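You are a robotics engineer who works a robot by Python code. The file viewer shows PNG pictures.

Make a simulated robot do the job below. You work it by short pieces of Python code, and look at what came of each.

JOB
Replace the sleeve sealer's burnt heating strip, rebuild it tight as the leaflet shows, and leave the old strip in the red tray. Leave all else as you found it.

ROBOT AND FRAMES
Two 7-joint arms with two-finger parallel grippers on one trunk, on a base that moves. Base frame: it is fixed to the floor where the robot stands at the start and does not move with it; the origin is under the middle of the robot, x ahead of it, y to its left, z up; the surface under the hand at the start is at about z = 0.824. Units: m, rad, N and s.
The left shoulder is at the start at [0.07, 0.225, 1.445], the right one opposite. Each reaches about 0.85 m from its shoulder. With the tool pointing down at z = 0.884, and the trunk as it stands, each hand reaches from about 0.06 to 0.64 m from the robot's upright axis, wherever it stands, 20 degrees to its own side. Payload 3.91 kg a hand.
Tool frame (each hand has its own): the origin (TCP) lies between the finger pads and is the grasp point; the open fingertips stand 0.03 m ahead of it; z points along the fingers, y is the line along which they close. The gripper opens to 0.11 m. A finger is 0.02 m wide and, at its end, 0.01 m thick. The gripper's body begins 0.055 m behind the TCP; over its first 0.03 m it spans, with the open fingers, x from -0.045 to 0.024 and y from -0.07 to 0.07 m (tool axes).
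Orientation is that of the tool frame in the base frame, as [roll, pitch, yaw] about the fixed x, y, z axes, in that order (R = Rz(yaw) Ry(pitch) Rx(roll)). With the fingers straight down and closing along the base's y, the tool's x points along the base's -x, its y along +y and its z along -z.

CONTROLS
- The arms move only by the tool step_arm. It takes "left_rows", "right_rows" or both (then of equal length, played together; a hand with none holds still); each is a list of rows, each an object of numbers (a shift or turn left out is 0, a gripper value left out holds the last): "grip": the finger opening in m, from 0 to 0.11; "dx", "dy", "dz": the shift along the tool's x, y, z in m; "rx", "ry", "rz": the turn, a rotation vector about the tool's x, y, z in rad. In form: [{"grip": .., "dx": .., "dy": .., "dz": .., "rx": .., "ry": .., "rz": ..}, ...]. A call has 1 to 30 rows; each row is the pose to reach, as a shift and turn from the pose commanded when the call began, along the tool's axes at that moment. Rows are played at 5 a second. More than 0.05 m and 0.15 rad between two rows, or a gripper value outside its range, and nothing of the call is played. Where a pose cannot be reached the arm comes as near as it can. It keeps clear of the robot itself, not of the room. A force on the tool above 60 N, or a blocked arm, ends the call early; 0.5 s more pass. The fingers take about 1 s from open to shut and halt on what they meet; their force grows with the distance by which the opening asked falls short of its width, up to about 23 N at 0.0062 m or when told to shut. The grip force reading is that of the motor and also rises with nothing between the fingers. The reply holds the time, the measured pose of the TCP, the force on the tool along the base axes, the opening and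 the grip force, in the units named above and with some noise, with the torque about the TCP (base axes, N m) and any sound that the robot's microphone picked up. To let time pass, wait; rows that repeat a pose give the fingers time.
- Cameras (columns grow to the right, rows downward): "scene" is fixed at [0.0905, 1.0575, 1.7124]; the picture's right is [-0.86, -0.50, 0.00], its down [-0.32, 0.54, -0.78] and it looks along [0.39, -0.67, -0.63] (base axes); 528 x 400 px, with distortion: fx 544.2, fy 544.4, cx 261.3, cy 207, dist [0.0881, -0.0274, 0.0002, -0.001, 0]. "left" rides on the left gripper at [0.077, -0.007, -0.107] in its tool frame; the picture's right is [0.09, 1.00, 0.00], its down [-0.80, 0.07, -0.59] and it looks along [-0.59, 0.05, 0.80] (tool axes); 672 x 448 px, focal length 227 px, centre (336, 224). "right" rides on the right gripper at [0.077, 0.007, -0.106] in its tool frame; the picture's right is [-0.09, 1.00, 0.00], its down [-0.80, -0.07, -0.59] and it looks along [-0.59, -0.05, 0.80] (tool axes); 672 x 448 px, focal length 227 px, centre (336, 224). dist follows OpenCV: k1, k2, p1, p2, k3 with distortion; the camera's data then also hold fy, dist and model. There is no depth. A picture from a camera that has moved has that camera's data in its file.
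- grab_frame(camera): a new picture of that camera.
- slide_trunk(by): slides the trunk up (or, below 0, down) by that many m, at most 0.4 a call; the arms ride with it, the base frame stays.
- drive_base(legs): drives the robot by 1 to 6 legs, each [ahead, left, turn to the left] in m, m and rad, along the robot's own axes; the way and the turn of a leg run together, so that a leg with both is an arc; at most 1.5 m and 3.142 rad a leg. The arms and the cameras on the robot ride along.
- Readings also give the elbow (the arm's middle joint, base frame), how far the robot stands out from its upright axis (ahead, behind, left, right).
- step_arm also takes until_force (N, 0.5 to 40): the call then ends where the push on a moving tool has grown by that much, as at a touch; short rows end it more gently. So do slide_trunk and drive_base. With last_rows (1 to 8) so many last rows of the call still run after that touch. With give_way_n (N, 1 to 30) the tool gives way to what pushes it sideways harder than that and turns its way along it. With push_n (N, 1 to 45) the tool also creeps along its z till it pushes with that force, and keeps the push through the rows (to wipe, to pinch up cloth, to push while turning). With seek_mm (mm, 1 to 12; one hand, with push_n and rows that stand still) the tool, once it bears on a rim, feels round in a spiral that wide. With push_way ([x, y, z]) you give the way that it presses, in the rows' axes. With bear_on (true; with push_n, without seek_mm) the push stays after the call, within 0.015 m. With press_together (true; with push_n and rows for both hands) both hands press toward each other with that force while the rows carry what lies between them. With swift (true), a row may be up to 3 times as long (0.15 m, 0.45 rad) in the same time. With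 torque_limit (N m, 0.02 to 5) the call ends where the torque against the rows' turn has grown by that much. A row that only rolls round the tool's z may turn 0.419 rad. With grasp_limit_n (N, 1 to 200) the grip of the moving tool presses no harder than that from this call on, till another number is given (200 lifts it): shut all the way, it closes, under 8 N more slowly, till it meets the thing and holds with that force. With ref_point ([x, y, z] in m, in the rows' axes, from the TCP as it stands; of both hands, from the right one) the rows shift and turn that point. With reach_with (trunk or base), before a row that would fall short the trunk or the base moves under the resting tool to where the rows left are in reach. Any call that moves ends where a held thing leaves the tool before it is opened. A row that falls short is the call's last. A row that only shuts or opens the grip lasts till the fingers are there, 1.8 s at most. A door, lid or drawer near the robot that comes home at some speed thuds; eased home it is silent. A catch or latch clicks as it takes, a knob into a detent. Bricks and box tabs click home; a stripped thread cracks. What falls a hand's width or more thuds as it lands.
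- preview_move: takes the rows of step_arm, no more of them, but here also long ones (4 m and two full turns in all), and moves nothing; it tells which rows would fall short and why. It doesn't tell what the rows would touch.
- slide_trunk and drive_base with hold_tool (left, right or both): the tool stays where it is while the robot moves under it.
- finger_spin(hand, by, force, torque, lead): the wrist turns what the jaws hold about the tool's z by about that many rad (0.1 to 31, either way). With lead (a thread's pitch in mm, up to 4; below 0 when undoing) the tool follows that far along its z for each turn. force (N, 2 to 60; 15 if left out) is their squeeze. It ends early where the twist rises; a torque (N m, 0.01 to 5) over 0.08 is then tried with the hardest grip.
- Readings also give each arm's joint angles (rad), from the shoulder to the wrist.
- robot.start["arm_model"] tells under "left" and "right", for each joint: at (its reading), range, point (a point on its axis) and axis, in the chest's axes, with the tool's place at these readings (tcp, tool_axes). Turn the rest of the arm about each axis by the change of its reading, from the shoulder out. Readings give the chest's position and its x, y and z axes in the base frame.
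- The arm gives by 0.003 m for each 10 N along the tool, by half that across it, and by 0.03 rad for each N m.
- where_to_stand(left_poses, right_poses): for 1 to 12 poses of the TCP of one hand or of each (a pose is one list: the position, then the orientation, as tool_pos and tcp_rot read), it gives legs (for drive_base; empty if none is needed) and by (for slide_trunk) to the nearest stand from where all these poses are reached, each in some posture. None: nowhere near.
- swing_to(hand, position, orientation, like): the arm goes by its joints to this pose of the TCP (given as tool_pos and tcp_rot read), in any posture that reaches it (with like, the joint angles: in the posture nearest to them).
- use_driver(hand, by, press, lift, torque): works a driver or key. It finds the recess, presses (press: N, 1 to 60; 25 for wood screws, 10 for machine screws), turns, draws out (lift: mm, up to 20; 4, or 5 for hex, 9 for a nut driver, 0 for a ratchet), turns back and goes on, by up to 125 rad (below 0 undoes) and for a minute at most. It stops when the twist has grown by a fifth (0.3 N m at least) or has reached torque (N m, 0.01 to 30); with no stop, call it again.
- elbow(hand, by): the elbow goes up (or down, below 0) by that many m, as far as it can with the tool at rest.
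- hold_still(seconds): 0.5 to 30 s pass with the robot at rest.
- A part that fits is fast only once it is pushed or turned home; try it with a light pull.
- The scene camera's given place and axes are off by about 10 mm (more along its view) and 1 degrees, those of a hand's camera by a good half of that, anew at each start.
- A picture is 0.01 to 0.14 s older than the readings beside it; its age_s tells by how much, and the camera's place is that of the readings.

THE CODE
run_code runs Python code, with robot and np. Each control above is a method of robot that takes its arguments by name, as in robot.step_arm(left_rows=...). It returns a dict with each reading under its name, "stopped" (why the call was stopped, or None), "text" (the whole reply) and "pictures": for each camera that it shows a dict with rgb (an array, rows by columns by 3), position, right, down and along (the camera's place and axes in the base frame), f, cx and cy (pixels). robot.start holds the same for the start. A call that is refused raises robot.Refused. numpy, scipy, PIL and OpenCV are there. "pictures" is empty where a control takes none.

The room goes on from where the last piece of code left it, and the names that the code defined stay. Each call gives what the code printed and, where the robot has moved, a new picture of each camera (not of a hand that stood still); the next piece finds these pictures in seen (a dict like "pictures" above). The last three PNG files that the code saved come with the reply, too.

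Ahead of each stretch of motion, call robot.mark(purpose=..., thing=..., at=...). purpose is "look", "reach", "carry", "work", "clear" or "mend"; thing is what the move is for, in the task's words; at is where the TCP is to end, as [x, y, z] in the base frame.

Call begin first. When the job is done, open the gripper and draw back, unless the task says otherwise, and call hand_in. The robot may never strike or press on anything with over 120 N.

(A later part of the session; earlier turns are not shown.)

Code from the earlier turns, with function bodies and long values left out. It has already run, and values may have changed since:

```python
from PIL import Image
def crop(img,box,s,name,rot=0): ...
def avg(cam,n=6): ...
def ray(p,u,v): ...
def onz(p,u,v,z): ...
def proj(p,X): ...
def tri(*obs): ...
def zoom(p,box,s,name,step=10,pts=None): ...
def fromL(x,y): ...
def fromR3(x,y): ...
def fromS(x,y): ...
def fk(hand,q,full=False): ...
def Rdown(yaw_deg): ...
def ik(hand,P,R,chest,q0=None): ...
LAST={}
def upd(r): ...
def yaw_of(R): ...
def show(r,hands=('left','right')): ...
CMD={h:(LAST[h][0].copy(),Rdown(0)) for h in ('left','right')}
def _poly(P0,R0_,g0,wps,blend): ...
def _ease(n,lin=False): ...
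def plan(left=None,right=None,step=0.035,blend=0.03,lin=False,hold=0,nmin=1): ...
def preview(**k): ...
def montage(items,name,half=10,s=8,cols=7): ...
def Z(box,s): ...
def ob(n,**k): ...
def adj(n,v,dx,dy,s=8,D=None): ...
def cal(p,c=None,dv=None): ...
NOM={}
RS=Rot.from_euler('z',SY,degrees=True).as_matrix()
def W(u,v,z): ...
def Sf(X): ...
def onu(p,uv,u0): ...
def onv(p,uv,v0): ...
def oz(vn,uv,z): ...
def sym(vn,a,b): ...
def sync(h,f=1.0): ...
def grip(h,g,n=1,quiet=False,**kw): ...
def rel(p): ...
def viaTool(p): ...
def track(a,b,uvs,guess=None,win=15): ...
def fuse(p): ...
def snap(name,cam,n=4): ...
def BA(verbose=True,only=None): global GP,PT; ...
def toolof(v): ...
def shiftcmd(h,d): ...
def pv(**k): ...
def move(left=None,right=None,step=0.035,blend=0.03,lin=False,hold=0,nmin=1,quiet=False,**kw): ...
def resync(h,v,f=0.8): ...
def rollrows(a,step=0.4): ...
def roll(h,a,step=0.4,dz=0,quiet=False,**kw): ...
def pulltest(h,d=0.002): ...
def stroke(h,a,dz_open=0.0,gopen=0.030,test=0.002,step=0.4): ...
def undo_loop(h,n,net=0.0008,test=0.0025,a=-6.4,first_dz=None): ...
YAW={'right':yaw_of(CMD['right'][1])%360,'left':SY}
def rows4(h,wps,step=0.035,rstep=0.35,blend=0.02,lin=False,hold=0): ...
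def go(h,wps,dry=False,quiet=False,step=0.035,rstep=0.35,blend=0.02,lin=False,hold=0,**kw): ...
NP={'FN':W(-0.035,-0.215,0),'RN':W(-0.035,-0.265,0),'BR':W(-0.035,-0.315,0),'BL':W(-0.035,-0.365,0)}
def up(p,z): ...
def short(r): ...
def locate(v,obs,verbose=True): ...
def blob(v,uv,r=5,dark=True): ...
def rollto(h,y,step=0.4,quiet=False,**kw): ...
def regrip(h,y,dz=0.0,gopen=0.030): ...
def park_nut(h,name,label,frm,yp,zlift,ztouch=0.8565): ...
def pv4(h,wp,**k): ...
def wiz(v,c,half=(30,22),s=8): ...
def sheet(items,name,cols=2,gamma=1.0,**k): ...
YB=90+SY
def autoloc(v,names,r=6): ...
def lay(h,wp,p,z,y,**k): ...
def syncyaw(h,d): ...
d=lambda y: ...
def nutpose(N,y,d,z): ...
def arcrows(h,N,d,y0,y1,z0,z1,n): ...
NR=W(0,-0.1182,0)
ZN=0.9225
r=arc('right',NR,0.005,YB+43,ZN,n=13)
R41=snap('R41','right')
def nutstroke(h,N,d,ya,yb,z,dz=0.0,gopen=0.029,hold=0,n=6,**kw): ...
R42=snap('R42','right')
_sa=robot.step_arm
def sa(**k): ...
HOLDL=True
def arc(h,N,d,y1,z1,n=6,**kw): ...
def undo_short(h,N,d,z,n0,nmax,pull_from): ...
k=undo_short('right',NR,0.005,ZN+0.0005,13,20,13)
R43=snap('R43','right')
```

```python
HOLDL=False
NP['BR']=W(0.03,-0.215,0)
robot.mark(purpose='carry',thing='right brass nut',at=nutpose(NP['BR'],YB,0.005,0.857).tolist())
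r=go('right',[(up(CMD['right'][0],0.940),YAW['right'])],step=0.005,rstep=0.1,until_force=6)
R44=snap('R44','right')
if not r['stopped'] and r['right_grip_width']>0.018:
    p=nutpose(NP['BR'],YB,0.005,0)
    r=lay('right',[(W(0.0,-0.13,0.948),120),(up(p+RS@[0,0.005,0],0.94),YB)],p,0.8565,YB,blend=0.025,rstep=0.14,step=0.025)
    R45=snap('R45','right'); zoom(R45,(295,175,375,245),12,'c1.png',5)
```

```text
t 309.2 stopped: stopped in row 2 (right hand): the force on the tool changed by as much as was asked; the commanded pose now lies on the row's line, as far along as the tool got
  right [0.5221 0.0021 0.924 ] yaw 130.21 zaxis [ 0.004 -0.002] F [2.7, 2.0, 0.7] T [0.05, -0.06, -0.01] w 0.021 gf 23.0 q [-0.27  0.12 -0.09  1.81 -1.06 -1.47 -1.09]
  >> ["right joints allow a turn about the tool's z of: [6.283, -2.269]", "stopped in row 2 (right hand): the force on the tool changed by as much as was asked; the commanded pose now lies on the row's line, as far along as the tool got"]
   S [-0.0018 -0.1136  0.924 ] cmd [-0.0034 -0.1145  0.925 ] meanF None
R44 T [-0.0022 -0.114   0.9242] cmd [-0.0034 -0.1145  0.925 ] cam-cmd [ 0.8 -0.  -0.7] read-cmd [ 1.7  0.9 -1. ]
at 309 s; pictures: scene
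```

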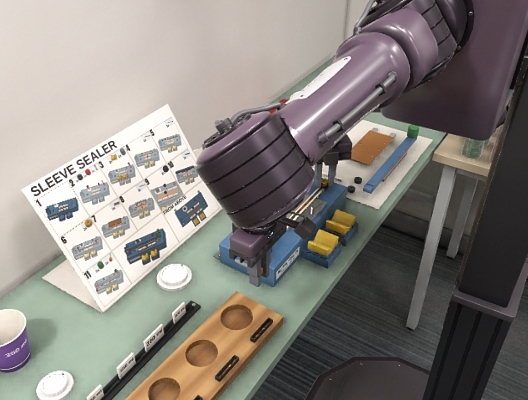

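```python
def undo_short(h,N,d,z,n0,nmax,pull_from):
    for i in range(n0,nmax+1):
        print(i,end=' '); r=nutstroke(h,N,d,YB-43,YB+43,z,dz=0.003 if i>=pull_from else 0)
        if r['stopped'] or short(r): return None
        if i>=pull_from and r[h+'_ft_force'][2]>-2.0: return i
    return None
robot.mark(purpose='work',thing='right brass nut',at=nutpose(NR,YB,0.005,ZN).tolist())
k=undo_short('right',NR,0.005,ZN+0.0005,15,22,15); print(k,'left',Sf(LAST['left'][0]))
R44=snap('R44','right'); zoom(R44,(295,175,375,245),12,'c1.png',5,pts=proj(cal(NOM['right']),[[0.005,0,ZN-0.902]]))
```

```text
15 open F[0.0, -0.2, -0.1] shut F[-1.3, 1.4, 0.3] w0.0211 end F[4.4, 0.6, -9.1] Tz -0.02 S [-0.0019 -0.1136  0.9263] yaw 129.7 []
16 open F[-0.4, -0.7, 0.2] shut F[-0.3, 0.5, 0.6] w0.0208 end F[6.8, 1.8, -9.4] Tz 0.02 S [-0.0025 -0.1142  0.9264] yaw 129.7 []
17 open F[-0.1, 0.4, -0.2] shut F[-0.8, 1.4, 1.5] w0.0208 end F[2.9, 2.5, 0.8] Tz 0.0 S [-0.0024 -0.1144  0.9296] yaw 129.7 []
17 left [-0.1029  0.3343  1.0328]
R44 T [-0.0026 -0.1153  0.93  ] cmd [-0.0034 -0.1145  0.926 ] cam-cmd [ 0.5 -1.6  4.5] read-cmd [1.  0.1 3.6]
at 327 s; pictures: scene, right, left, c1.png
```

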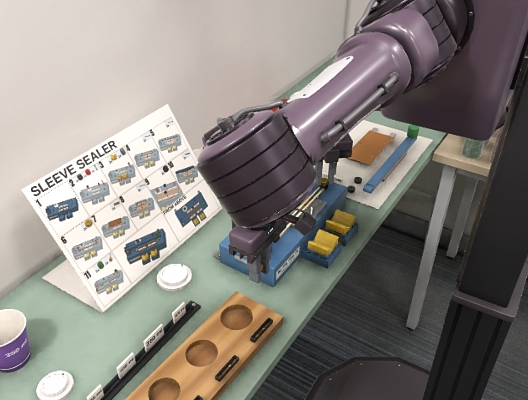

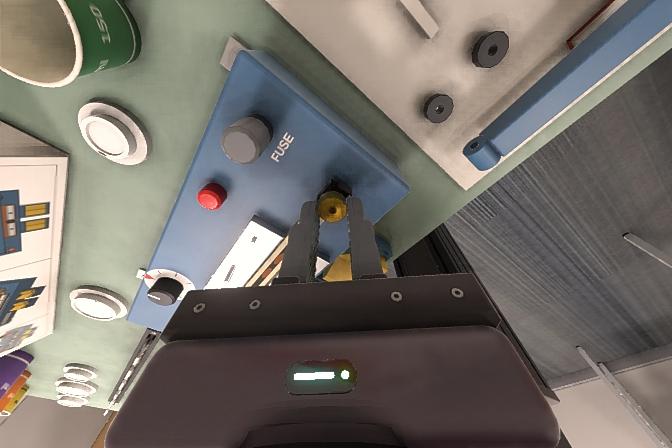

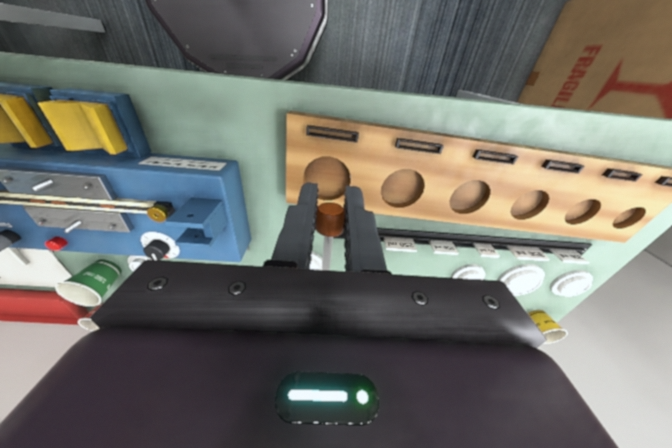

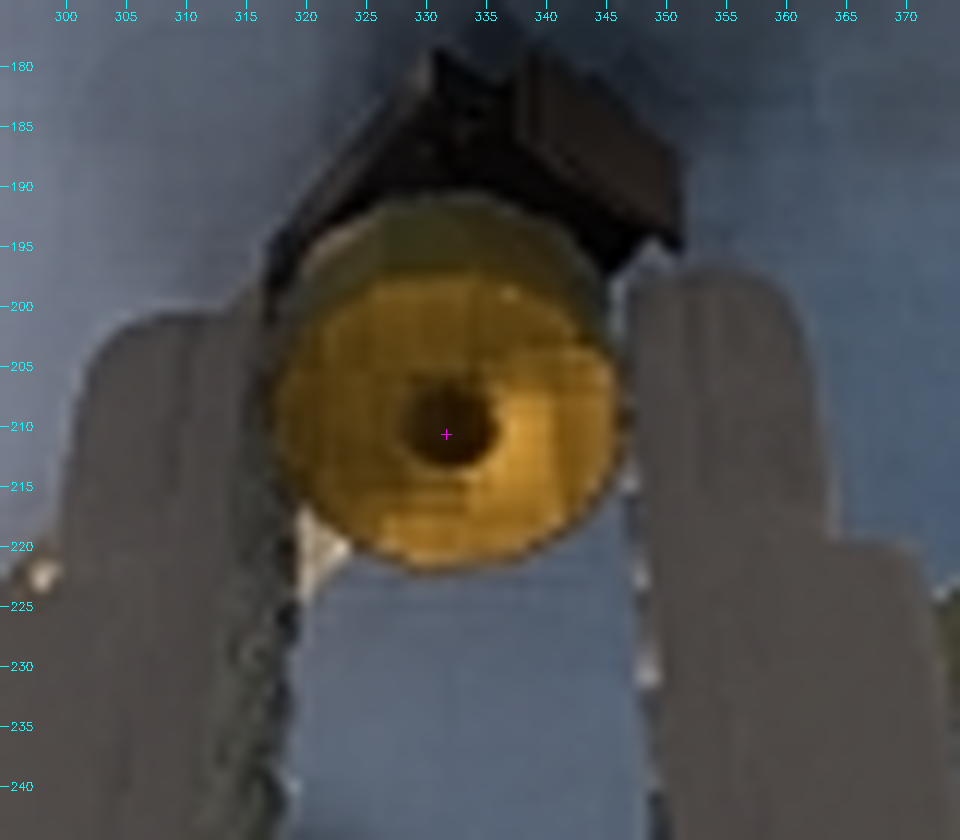

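```python
CMD['right']=(CMD['right'][0]+[0,0,0.0035],CMD['right'][1])
robot.mark(purpose='carry',thing='right brass nut',at=nutpose(NP['BR'],YB,0.005,0.857).tolist())
r=go('right',[(up(CMD['right'][0],0.941),YAW['right'])],step=0.005,rstep=0.1,until_force=6)
if not r['stopped'] and r['right_grip_width']>0.018:
    p=nutpose(NP['BR'],YB,0.005,0)
    r=lay('right',[(W(0.0,-0.13,0.948),120),(up(p+RS@[0,0.005,0],0.94),YB)],p,0.8575,YB,blend=0.025,rstep=0.14,step=0.025)
    R45=snap('R45','right'); zoom(R45,(295,175,375,245),12,'c1.png',5)
```

```text
t 328.9 stopped: None
  right [0.5209 0.0015 0.9384] yaw 129.87 zaxis [ 0.003 -0.006] F [0.1, 0.8, -0.4] T [-0.03, -0.03, 0.02] w 0.0208 gf 22.8 q [-0.29  0.04 -0.02  1.85 -1.12 -1.54 -1.11]
  >> ["right joints allow a turn about the tool's z of: [6.109, -2.094]"]
   S [-0.0029 -0.1142  0.9384] cmd [-0.0034 -0.1145  0.941 ] meanF None
t 331.6 stopped: None
  right [ 0.5483 -0.0977  0.8639] yaw 86.89 zaxis [ 0.003 -0.003] F [-0.7, 0.8, -0.6] T [-0.01, -0.02, 0.01] w 0.0208 gf 22.7 q [-0.24  0.18  0.06  1.58 -0.72 -1.28 -0.84]
  >> ["right joints allow a turn about the tool's z of: [2.618, -3.316]"]
   S [ 0.0301 -0.2117  0.8639] cmd [ 0.03   -0.21    0.8645] meanF None
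t 332.8 stopped: stopped in row 3 (right hand): the force on the tool changed by as much as was asked; the commanded pose now lies on the row's line, as far along as the tool got
  right [ 0.5488 -0.0961  0.8595] yaw 86.89 zaxis [ 0.001 -0.003] F [-0.2, 0.4, 0.1] T [0.02, 0.01, -0.06] w 0.0208 gf 22.8 q [-0.24  0.19  0.06  1.58 -0.71 -1.27 -0.84]
  >> ["right joints allow a turn about the tool's z of: [2.618, -3.316]", "stopped in row 3 (right hand): the force on the tool changed by as much as was asked; the commanded pose now lies on the row's line, as far along as the tool got"]
   S [ 0.0305 -0.2101  0.8595] cmd [ 0.03   -0.21    0.8595] meanF None
R45 T [ 0.0308 -0.2106  0.8596] cmd [ 0.03   -0.21    0.8595] cam-cmd [ 1.1 -1.3  0.1] read-cmd [ 0.5 -0.1 -0. ]
at 333 s; pictures: scene, right, c1.png
```

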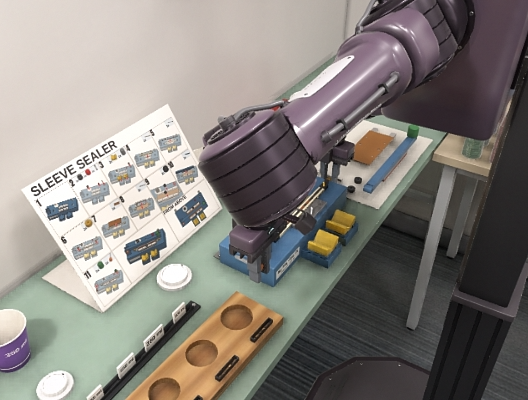

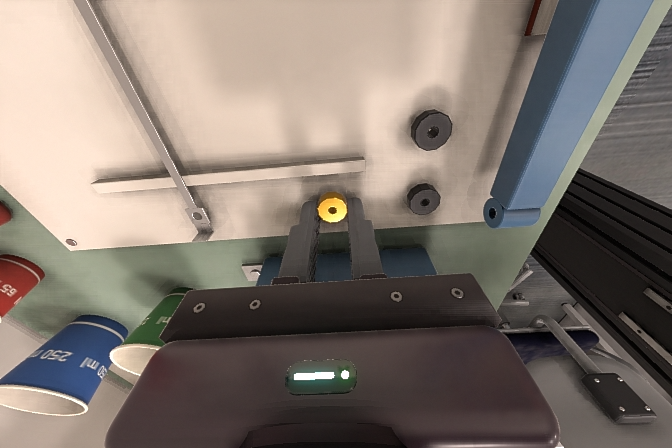

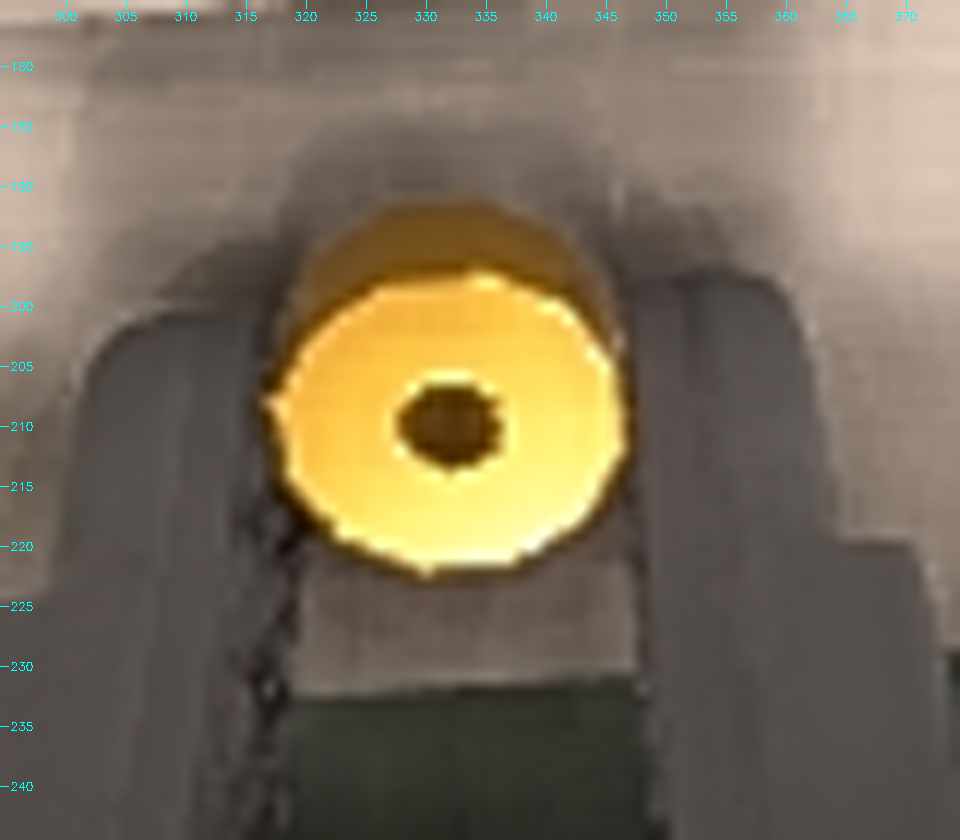

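```python
robot.mark(purpose='clear',thing='right brass nut',at=up(CMD['right'][0],0.89).tolist())
r=grip('right',0.029,quiet=True); R46=snap('R46','right')
NL=W(0,0.1183,0); p=CMD['right'][0]
robot.mark(purpose='reach',thing='left brass nut',at=nutpose(NL,YB-43,-0.005,ZN).tolist())
r=go('right',[(up(p,0.89),YB),(W(0.02,-0.19,0.95),YB),(W(0,-0.05,0.955),70),(nutpose(NL,YB-43,-0.005,0.955),YB-43),(nutpose(NL,YB-43,-0.005,0.942),YB-43)],blend=0.02,rstep=0.14)
R47=snap('R47','right'); zoom(R47,(295,165,375,235),12,'c1.png',5,pts=proj(cal('R47'),[up(NL,0.902)]))
```

```text
R46 T [ 0.0296 -0.2111  0.8625] cmd [ 0.03   -0.21    0.8595] cam-cmd [-0.6 -1.   2.8] read-cmd [-0.3 -1.2  3.1]
t 337.1 stopped: None
  right [0.5339 0.2283 0.9427] yaw 43.58 zaxis [ 0.004 -0.005] F [0.0, -0.2, 0.9] T [-0.02, 0.01, 0.01] w 0.0288 gf 0.1 q [ 0.04 -0.04 -0.79  1.54 -0.26 -1.58  0.29]
  >> ["right joints allow a turn about the tool's z of: [2.618, -4.363]"]
   S [-0.003   0.1129  0.9427] cmd [-0.0034  0.1146  0.942 ] meanF None
R47 T [-0.0031  0.1127  0.9429] cmd [-0.0034  0.1146  0.942 ] cam-cmd [ 0.1 -2.2  1.1] read-cmd [ 0.3 -1.7  0.7]
at 337 s; pictures: scene, right, c1.png
```

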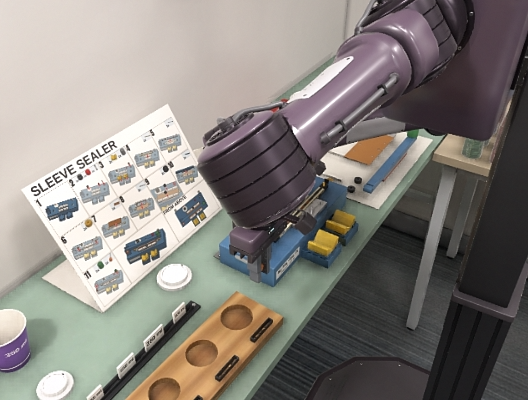

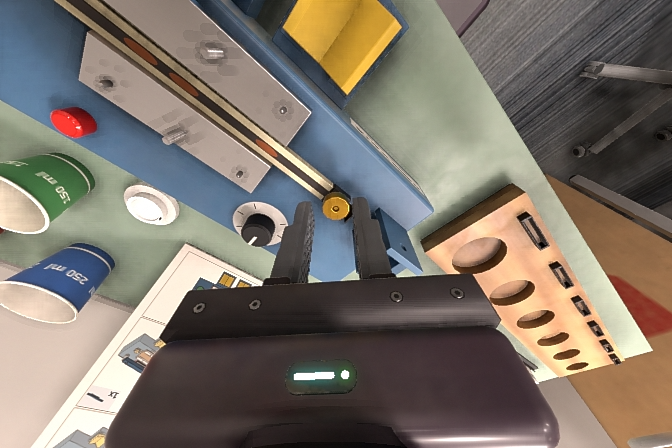

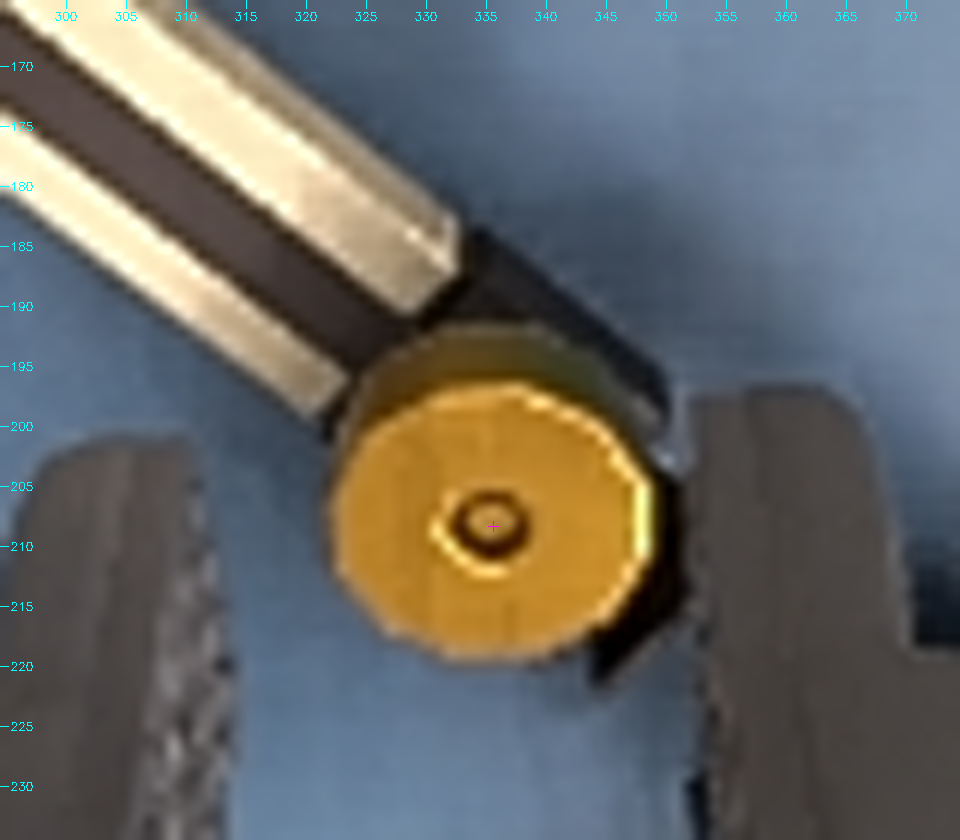

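```python
resync('right','R47',0.7)
r=go('right',[(nutpose(NL,YB-43,-0.005,ZN),YB-43)],step=0.007,rstep=0.14,until_force=5)
R48=snap('R48','right'); e=proj(cal(NOM['right']),[[-0.005,0,ZN-0.902]]); print(e)
zoom(R48,(295,190,375,260),12,'c1.png',5,pts=e)
```

```text
t 338.6 stopped: None
  right [0.5333 0.2317 0.9246] yaw 43.64 zaxis [ 0.004 -0.001] F [-0.3, 0.2, -0.5] T [-0.02, 0.0, -0.01] w 0.0288 gf 0.1 q [ 0.05 -0.03 -0.81  1.47 -0.25 -1.53  0.3 ]
  >> ["right joints allow a turn about the tool's z of: [2.094, -5.585]"]
   S [-0.0038  0.1163  0.9246] cmd [-0.0034  0.1146  0.9225] meanF None
R48 T [-0.0043  0.1157  0.9239] cmd [-0.0034  0.1146  0.9225] cam-cmd [-1.4  0.5  0.6] read-cmd [-0.3  1.7  2.1]
[333.1055 222.0896]
at 339 s; pictures: scene, right, c1.png
```

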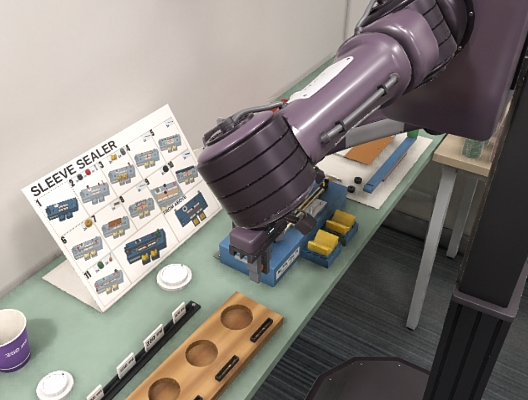

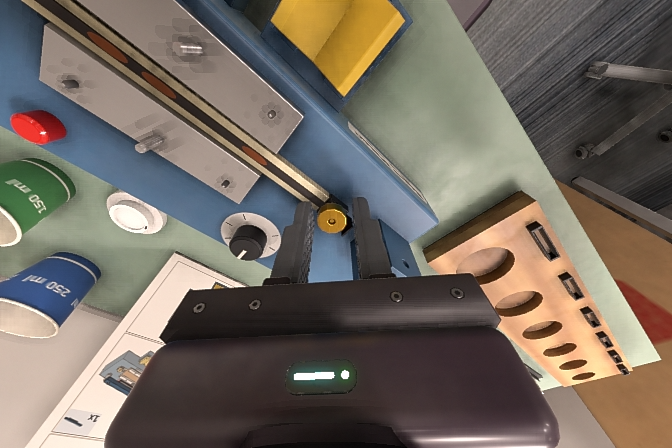

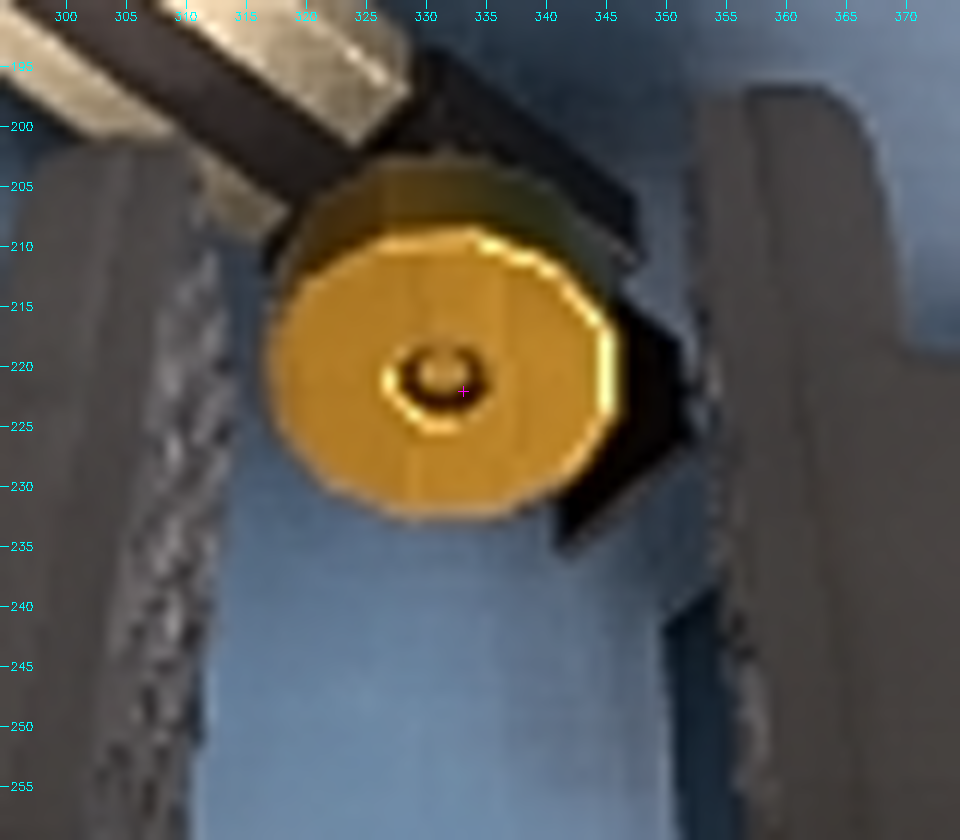

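```python
CMD['right']=(CMD['right'][0]+[-0.0005,0.0007,0.0010],CMD['right'][1])
robot.mark(purpose='work',thing='left brass nut',at=nutpose(NL,YB,-0.005,ZN).tolist())
r=go('right',[(nutpose(NL,YB-43,-0.005,ZN),YB-43,0.0)],hold=3)
r=arc('right',NL,-0.005,YB+43,ZN,n=13); show(r,['right'])
R49=snap('R49','right'); zoom(R49,(295,190,375,260),12,'c1.png',5,pts=e)
if not r['stopped'] and np.linalg.norm(r['right_ft_force'])<10:
    k=undo_short('right',NL,-0.005,ZN,2,19,17); print(k,'left',Sf(LAST['left'][0]))
    R50=snap('R50','right'); zoom(R50,(295,190,375,260),12,'c2.png',5,pts=e)
```

```text
t 339.4 stopped: None
  right [0.5329 0.2308 0.9221] yaw 43.64 zaxis [ 0.001 -0.004] F [2.2, 0.4, -0.3] T [-0.02, 0.02, 0.01] w 0.0207 gf 22.9 q [ 0.05 -0.03 -0.81  1.47 -0.25 -1.52  0.3 ]
  >> ["right joints allow a turn about the tool's z of: [2.094, -5.585]"]
   S [-0.0042  0.1154  0.9221] cmd [-0.0034  0.1146  0.9225] meanF [1.32, -0.52, 0.02]
t 342.3 stopped: None
  right [0.5405 0.2302 0.922 ] yaw 129.98 zaxis [-0. -0.] F [-0.7, 2.1, 0.4] T [0.04, -0.04, -0.01] w 0.0207 gf 23.5 q [ 0.18 -0.05 -0.74  1.35 -0.97 -1.47 -0.56]
  >> ["right joints allow a turn about the tool's z of: [3.491, -4.014]"]
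R49 T [0.003  0.1149 0.9218] cmd [0.0034 0.1146 0.9225] cam-cmd [-0.8  0.1 -0.8] read-cmd [ 0.1  0.6 -0.5]
2 open F[-1.0, 0.8, -1.0] shut F[-0.8, 0.3, -0.8] w0.0208 end F[0.7, 1.3, 2.1] Tz -0.05 S [0.003  0.1146 0.9224] yaw 129.7 []
3 open F[0.5, 0.0, 0.2] shut F[-1.3, 1.5, 0.7] w0.0209 end F[-1.5, 2.0, -0.3] Tz 0.01 S [0.0026 0.1148 0.9229] yaw 129.7 []
4 open F[0.5, 0.7, 0.0] shut F[-0.6, 0.6, 1.2] w0.0212 end F[-2.5, 1.9, 2.6] Tz 0.02 S [0.0031 0.1159 0.9217] yaw 129.7 []
5 open F[-0.9, 0.8, -0.3] shut F[-1.2, 1.7, 2.1] w0.0211 end F[-2.2, -0.6, 2.0] Tz 0.0 S [0.0035 0.1154 0.9231] yaw 129.7 []
6 open F[0.4, -0.6, -0.2] shut F[-1.1, 1.9, -0.2] w0.021 end F[-0.2, 1.6, 2.1] Tz -0.02 S [0.003  0.1158 0.9226] yaw 129.7 []
7 open F[-0.3, -0.1, 0.4] shut F[0.5, -2.8, 0.3] w0.0207 end F[2.4, -3.6, 0.0] Tz 0.0 S [0.0035 0.1141 0.9226] yaw 129.7 []
8 open F[-0.1, 0.1, 0.4] shut F[0.5, -1.3, 0.0] w0.0206 end F[0.2, 0.5, 0.1] Tz -0.05 S [0.0038 0.1145 0.9215] yaw 129.7 []
9 open F[0.4, 1.0, 0.9] shut F[0.1, -1.1, -1.8] w0.0207 end F[2.2, -2.5, 0.1] Tz -0.01 S [0.0036 0.1159 0.9228] yaw 129.7 []
10 open F[-0.2, -0.4, -0.1] shut F[-1.4, 1.2, -0.2] w0.0206 end F[1.8, 0.4, 0.2] Tz -0.03 S [0.0034 0.1156 0.9222] yaw 129.7 []
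11 open F[0.3, -0.2, -0.2] shut F[-1.6, -0.9, 0.6] w0.0209 end F[-1.5, -1.2, -0.2] Tz -0.02 S [0.0038 0.1153 0.9221] yaw 129.7 []
12 open F[-0.3, -0.6, 0.0] shut F[-1.7, 1.1, 0.0] w0.021 end F[-3.6, -0.2, 0.2] Tz -0.02 S [0.0037 0.1155 0.9223] yaw 129.7 []
13 open F[0.4, 0.0, 0.8] shut F[-2.1, -1.5, -0.7] w0.0209 end F[-1.7, -0.3, 1.5] Tz 0.01 S [0.0037 0.114  0.9232] yaw 129.7 []
14 open F[0.3, -0.8, 0.7] shut F[-1.2, 0.6, -0.9] w0.0211 end F[-2.0, 2.9, 0.6] Tz -0.01 S [0.0033 0.1142 0.9231] yaw 129.7 []
15 open F[-0.2, -0.5, 0.0] shut F[1.9, -2.3, 0.0] w0.0206 end F[0.8, -2.4, -0.8] Tz -0.05 S [0.0031 0.1156 0.9222] yaw 129.7 []
16 open F[-0.4, 0.4, -0.1] shut F[1.5, -2.5, 0.5] w0.0206 end F[0.7, -0.7, 2.3] Tz 0.02 S [0.0018 0.116  0.9234] yaw 129.7 []
17 open F[0.0, -0.3, 0.1] shut F[1.6, -1.7, -0.2] w0.0208 end F[-0.5, -1.7, 0.9] Tz 0.03 S [0.0038 0.115  0.9257] yaw 129.7 []
17 left [-0.1022  0.3342  1.033 ]
R50 T [0.003  0.1153 0.9248] cmd [0.0034 0.1146 0.9255] cam-cmd [-1.2  1.1 -1.6] read-cmd [0.4 0.4 0.2]
at 419 s; pictures: scene, right, c1.png, c2.png
```

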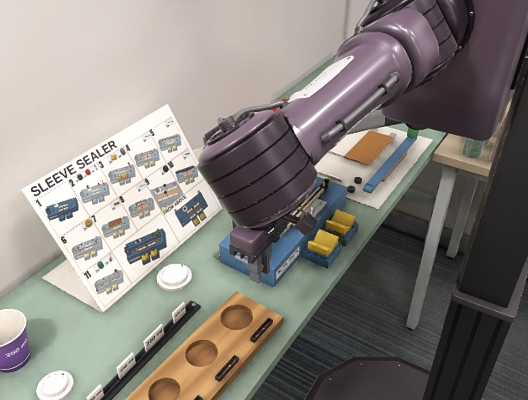

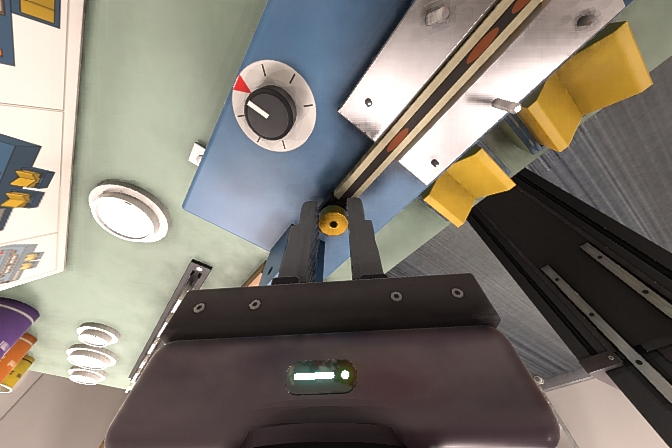

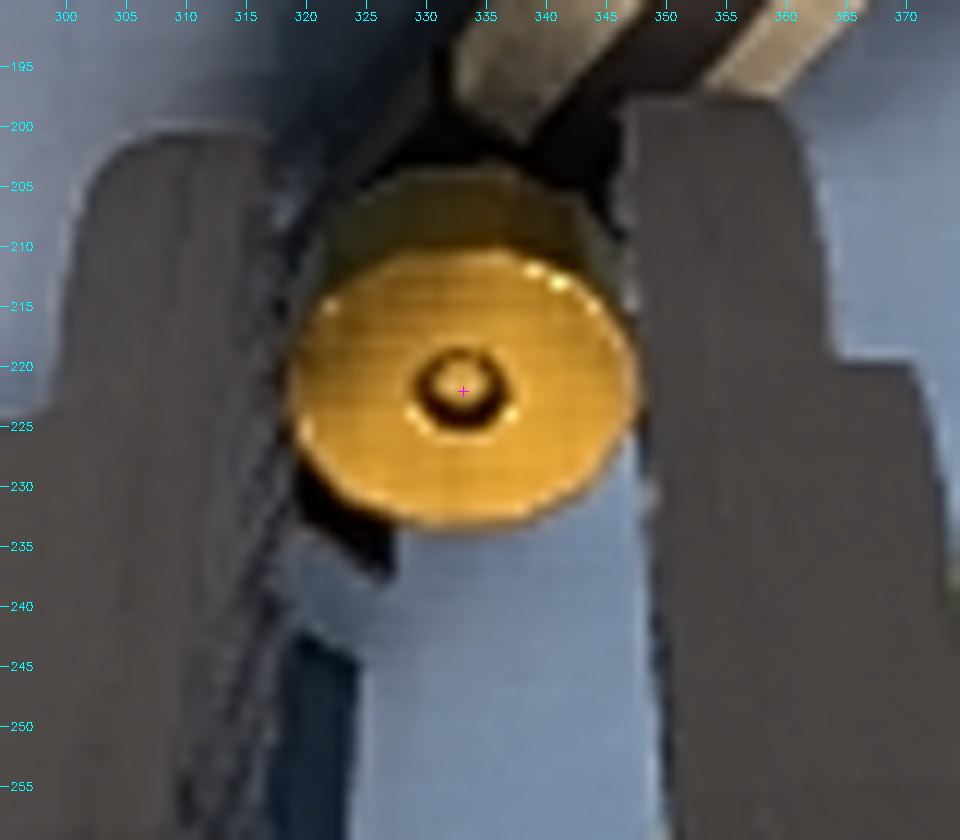

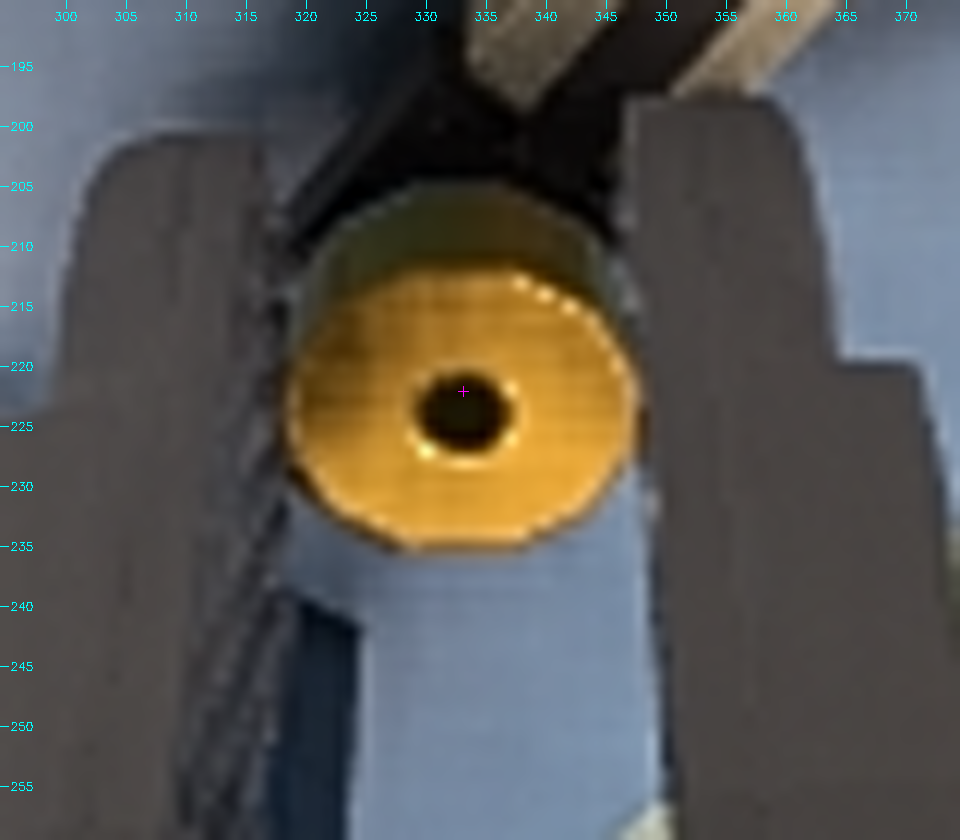

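```python
NP['BL']=W(0.06,0.138,0); p=nutpose(NP['BL'],YB,-0.005,0)
robot.mark(purpose='carry',thing='left brass nut',at=up(p,0.91).tolist())
r=go('right',[(up(CMD['right'][0],0.939),YAW['right'])],step=0.005,rstep=0.1,until_force=6)
if not r['stopped'] and r['right_grip_width']>0.018:
    r=go('right',[(W(0.03,0.113,0.942),108),(up(p,0.94),YB),(up(p,0.917),YB)],blend=0.015,rstep=0.14,step=0.015)
    if r and not r['stopped'] and not short(r):
        r=go('right',[(up(p,0.904),YB)],step=0.0025,rstep=0.1,lin=True,until_force=2.5)
    R51=snap('R51','right')
```

```text
t 420.6 stopped: None
  right [0.5414 0.2314 0.939 ] yaw 129.69 zaxis [ 0.001 -0.004] F [0.1, -0.3, -0.4] T [0.01, 0.0, 0.0] w 0.0208 gf 23.8 q [ 0.13 -0.09 -0.69  1.4  -0.95 -1.55 -0.62]
  >> ["right joints allow a turn about the tool's z of: [3.84, -2.967]"]
   S [0.0043 0.1165 0.939 ] cmd [0.0034 0.1146 0.939 ] meanF None
t 423.7 stopped: None
  right [0.598  0.2457 0.9166] yaw 86.72 zaxis [ 0.001 -0.001] F [-0.3, 0.0, -0.4] T [0.02, 0.05, -0.04] w 0.0208 gf 22.5 q [ 0.46 -0.12 -0.83  1.03 -1.07 -1.28  0.34]
  >> ["right joints allow a turn about the tool's z of: [0.175, -4.712]"]
   S [0.06   0.134  0.9166] cmd [0.06  0.133 0.917] meanF None
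t 425.1 stopped: stopped in row 5 (right hand): the force on the tool changed by as much as was asked; the commanded pose now lies on the row's line, as far along as the tool got
  right [0.5995 0.2469 0.9126] yaw 86.72 zaxis [ 0.001 -0.001] F [-0.3, -0.9, 0.2] T [0.0, 0.03, 0.01] w 0.0208 gf 23.6 q [ 0.46 -0.12 -0.85  1.02 -1.05 -1.27  0.33]
  >> ["right joints allow a turn about the tool's z of: [0.349, -4.538]", "stopped in row 5 (right hand): the force on the tool changed by as much as was asked; the commanded pose now lies on the row's line, as far along as the tool got"]
   S [0.0614 0.1353 0.9126] cmd [0.06   0.133  0.9126] meanF None
R51 T [0.0603 0.135  0.9126] cmd [0.06   0.133  0.9126] cam-cmd [-0.8  1.8  0.1] read-cmd [1.5 2.2 0. ]
at 425 s; pictures: scene, right
```

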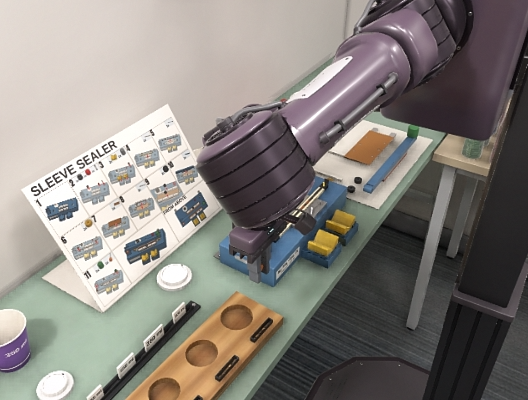

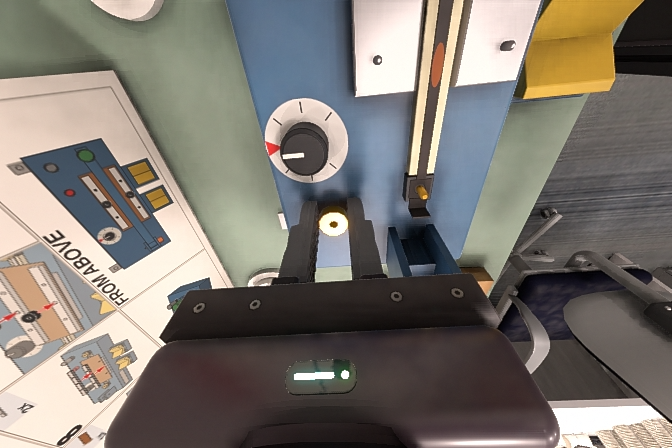

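```python
robot.mark(purpose='clear',thing='left brass nut',at=up(p,0.935).tolist())
r=grip('right',0.029); R52=snap('R52','right')
zoom(R52,(385,155,465,240),13,'c1.png',5)
im=np.array(Image.open('c1.png'))[:,:,:3]; Image.fromarray((255*(im/255.)**0.6).astype(np.uint8)).save('c1.png')
crop(R52['rgb'],(0,60,230,448),3.3,'c2.png',90)
```

```text
t 425.9 stopped: None
  right [0.5996 0.2467 0.9131] yaw 86.72 zaxis [ 0.    -0.003] F [-0.3, 0.5, -0.2] T [-0.01, 0.01, -0.01] w 0.0288 gf 0.1 q [ 0.46 -0.12 -0.84  1.02 -1.05 -1.27  0.33]
  >> ["right joints allow a turn about the tool's z of: [0.349, -4.538]"]
R52 T [0.0604 0.1348 0.9131] cmd [0.06   0.133  0.9126] cam-cmd [-0.7  1.6  0.5] read-cmd [1.6 2.  0.5]
at 426 s; pictures: scene, right, c1.png, c2.png
```

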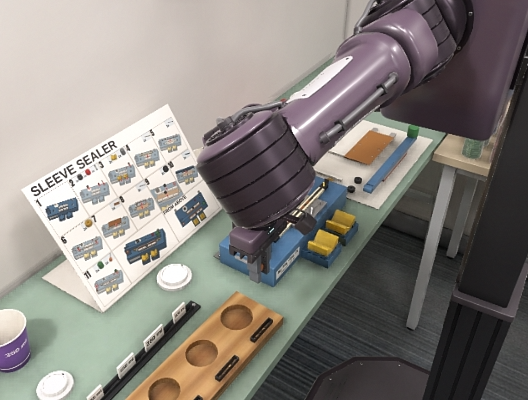

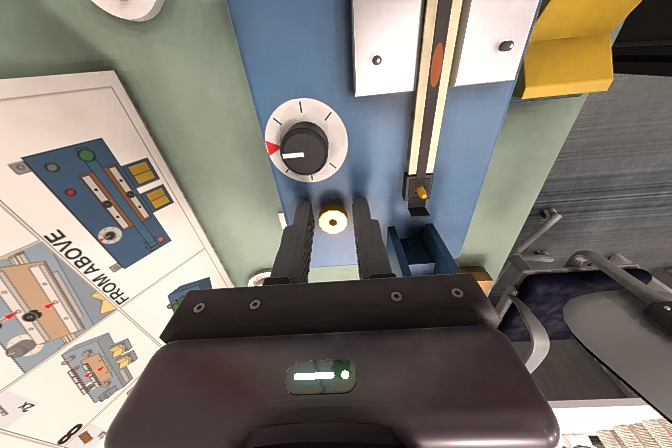

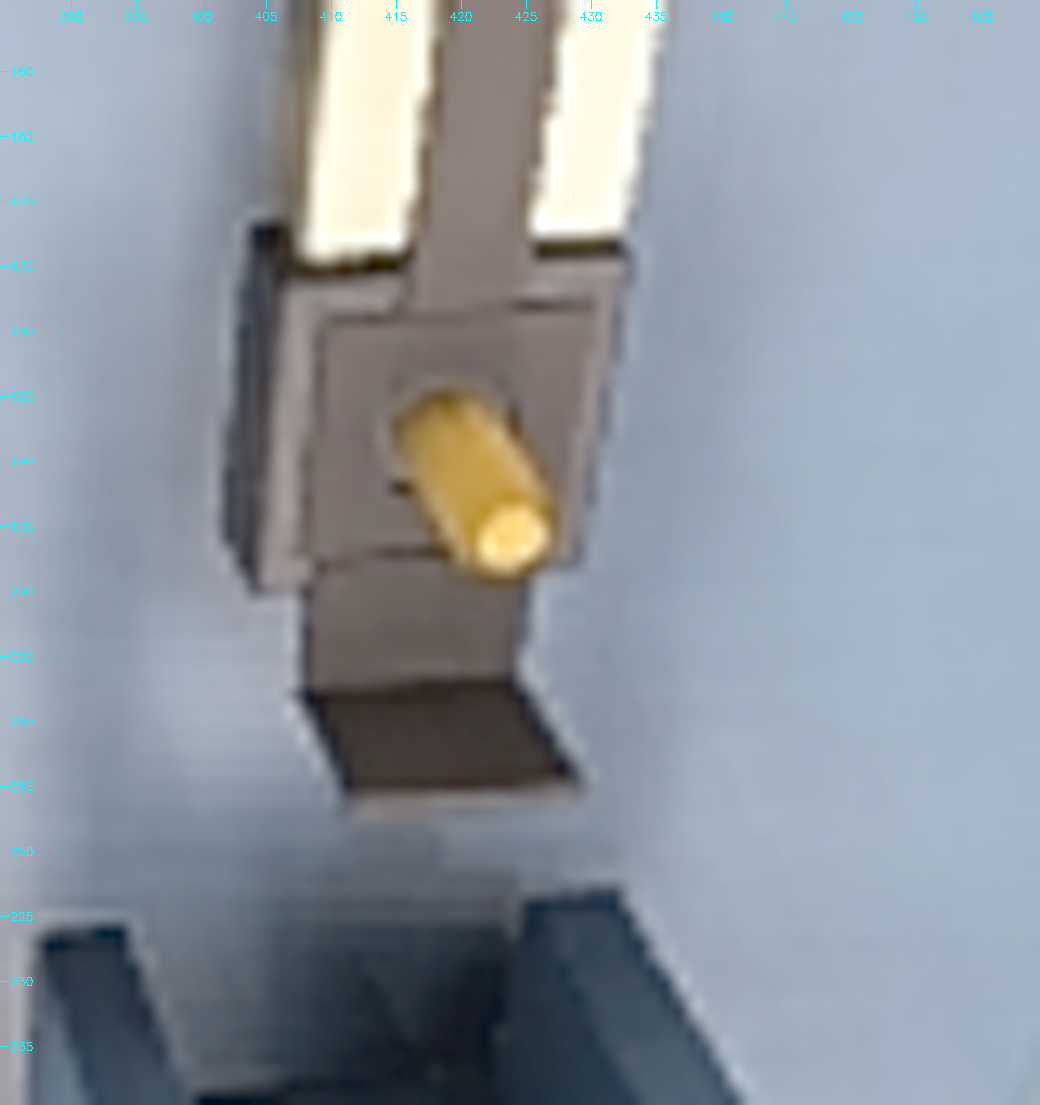

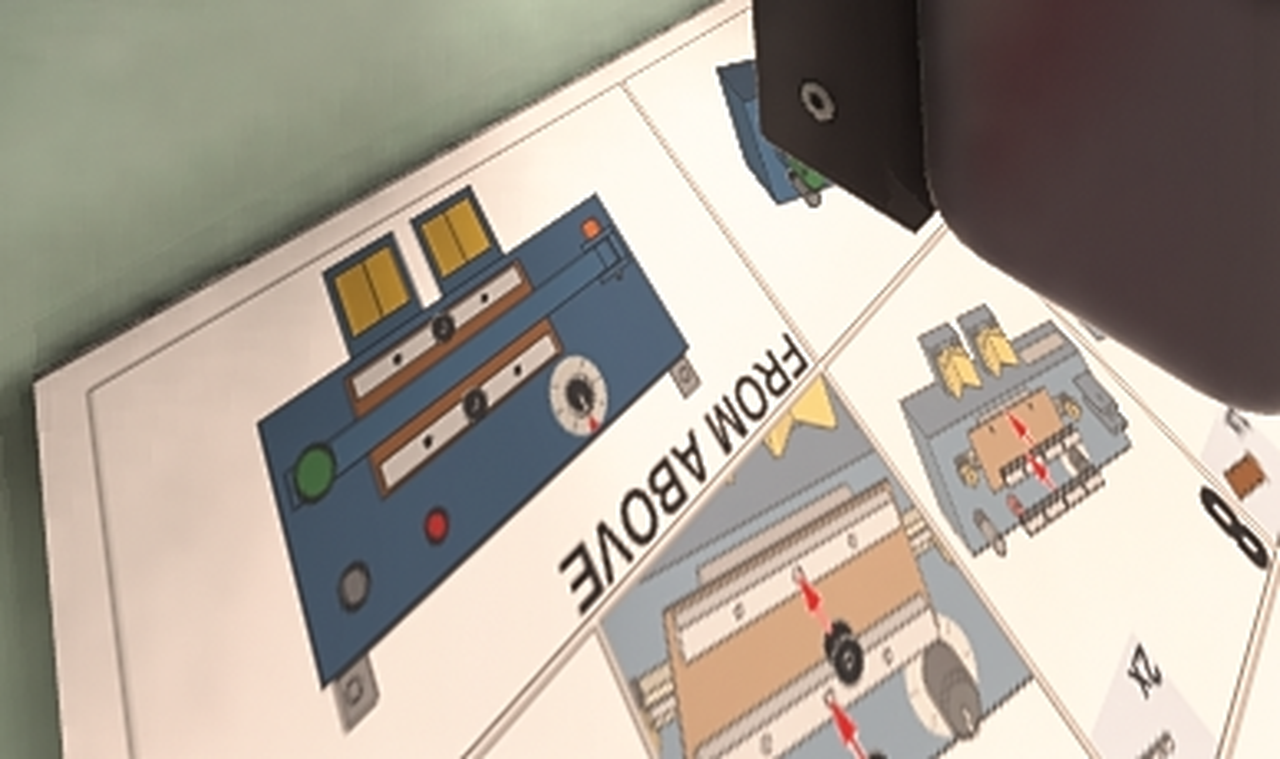

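```python
ze=Z((385,155),13)
P,R=locate('R52',[(W(0,0.1183,0.901),ze(511,535)),(PT['tabL1'],ze(345,808)),(PT['tabL2'],ze(581,790))])
for nm,xy,z in [('blk',(257,592),0.8885),('blk',(580,567),0.8885),('blk',(285,283),0.8885),('eye',(322,322),0.8895),('eye',(594,303),0.8895),('eye',(310,567),0.8895),('tabfoot',(303,692),0.8895),('tabfoot',(519,678),0.8895),('fork',(37,935),0.881),('fork',(618,888),0.881)]: print(nm,oz('R52',ze(*xy),z))
print('BL parked',oz('R52',(333.2,222.3),0.893))
resync('right','R52',0.7)
p=CMD['right'][0]; tgt=W(0,0.139,0.9165)
robot.mark(purpose='reach',thing='burnt heating strip',at=tgt.tolist())
r=go('right',[(up(p,0.942),YB),(W(0.0,0.133,0.944),YB,0.024),(W(0,0.139,0.937),YB)],blend=0.012,step=0.015,rstep=0.1)
R53=snap('R53','right'); zoom(R53,(295,160,375,250),11,'c1.png',5,pts=proj(cal('R53'),[W(0,0.1183,0.901),PT['tabL1'],PT['tabL2']]))
```

```text
R52 located [0.0598 0.1346 0.913 ] yaw 86.83 z [ 0.     -0.0021] res [-0.5  0.3 -0.1 -0.3  0.6  0. ]
blk [0.0081 0.1279 0.8885]
blk [-0.0092  0.1279  0.8885]
blk [0.0083 0.1097 0.8885]
eye [0.0065 0.1116 0.8895]
eye [-0.0071  0.1118  0.8895]
eye [0.0057 0.126  0.8895]
tabfoot [0.0053 0.1339 0.8895]
tabfoot [-0.0065  0.1341  0.8895]
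fork [0.0174 0.1561 0.881 ]
fork [-0.0182  0.1558  0.881 ]
BL parked [0.0597 0.1394 0.893 ]
t 428.4 stopped: None
  right [0.5379 0.2537 0.9386] yaw 86.72 zaxis [ 0.002 -0.001] F [-0.4, 0.0, 0.2] T [0.0, -0.04, -0.01] w 0.0237 gf 0.0 q [ 0.39 -0.11 -0.89  1.2  -1.39 -1.34  0.74]
  >> ["right joints allow a turn about the tool's z of: [0.0, -4.712]"]
   S [-0.0005  0.1385  0.9386] cmd [0.    0.139 0.937] meanF None
R53 T [-0.0009  0.1384  0.9389] cmd [0.    0.139 0.937] cam-cmd [-1.3 -0.7  2.2] read-cmd [-0.5 -0.5  1.6]
at 428 s; pictures: scene, right, c1.png
```

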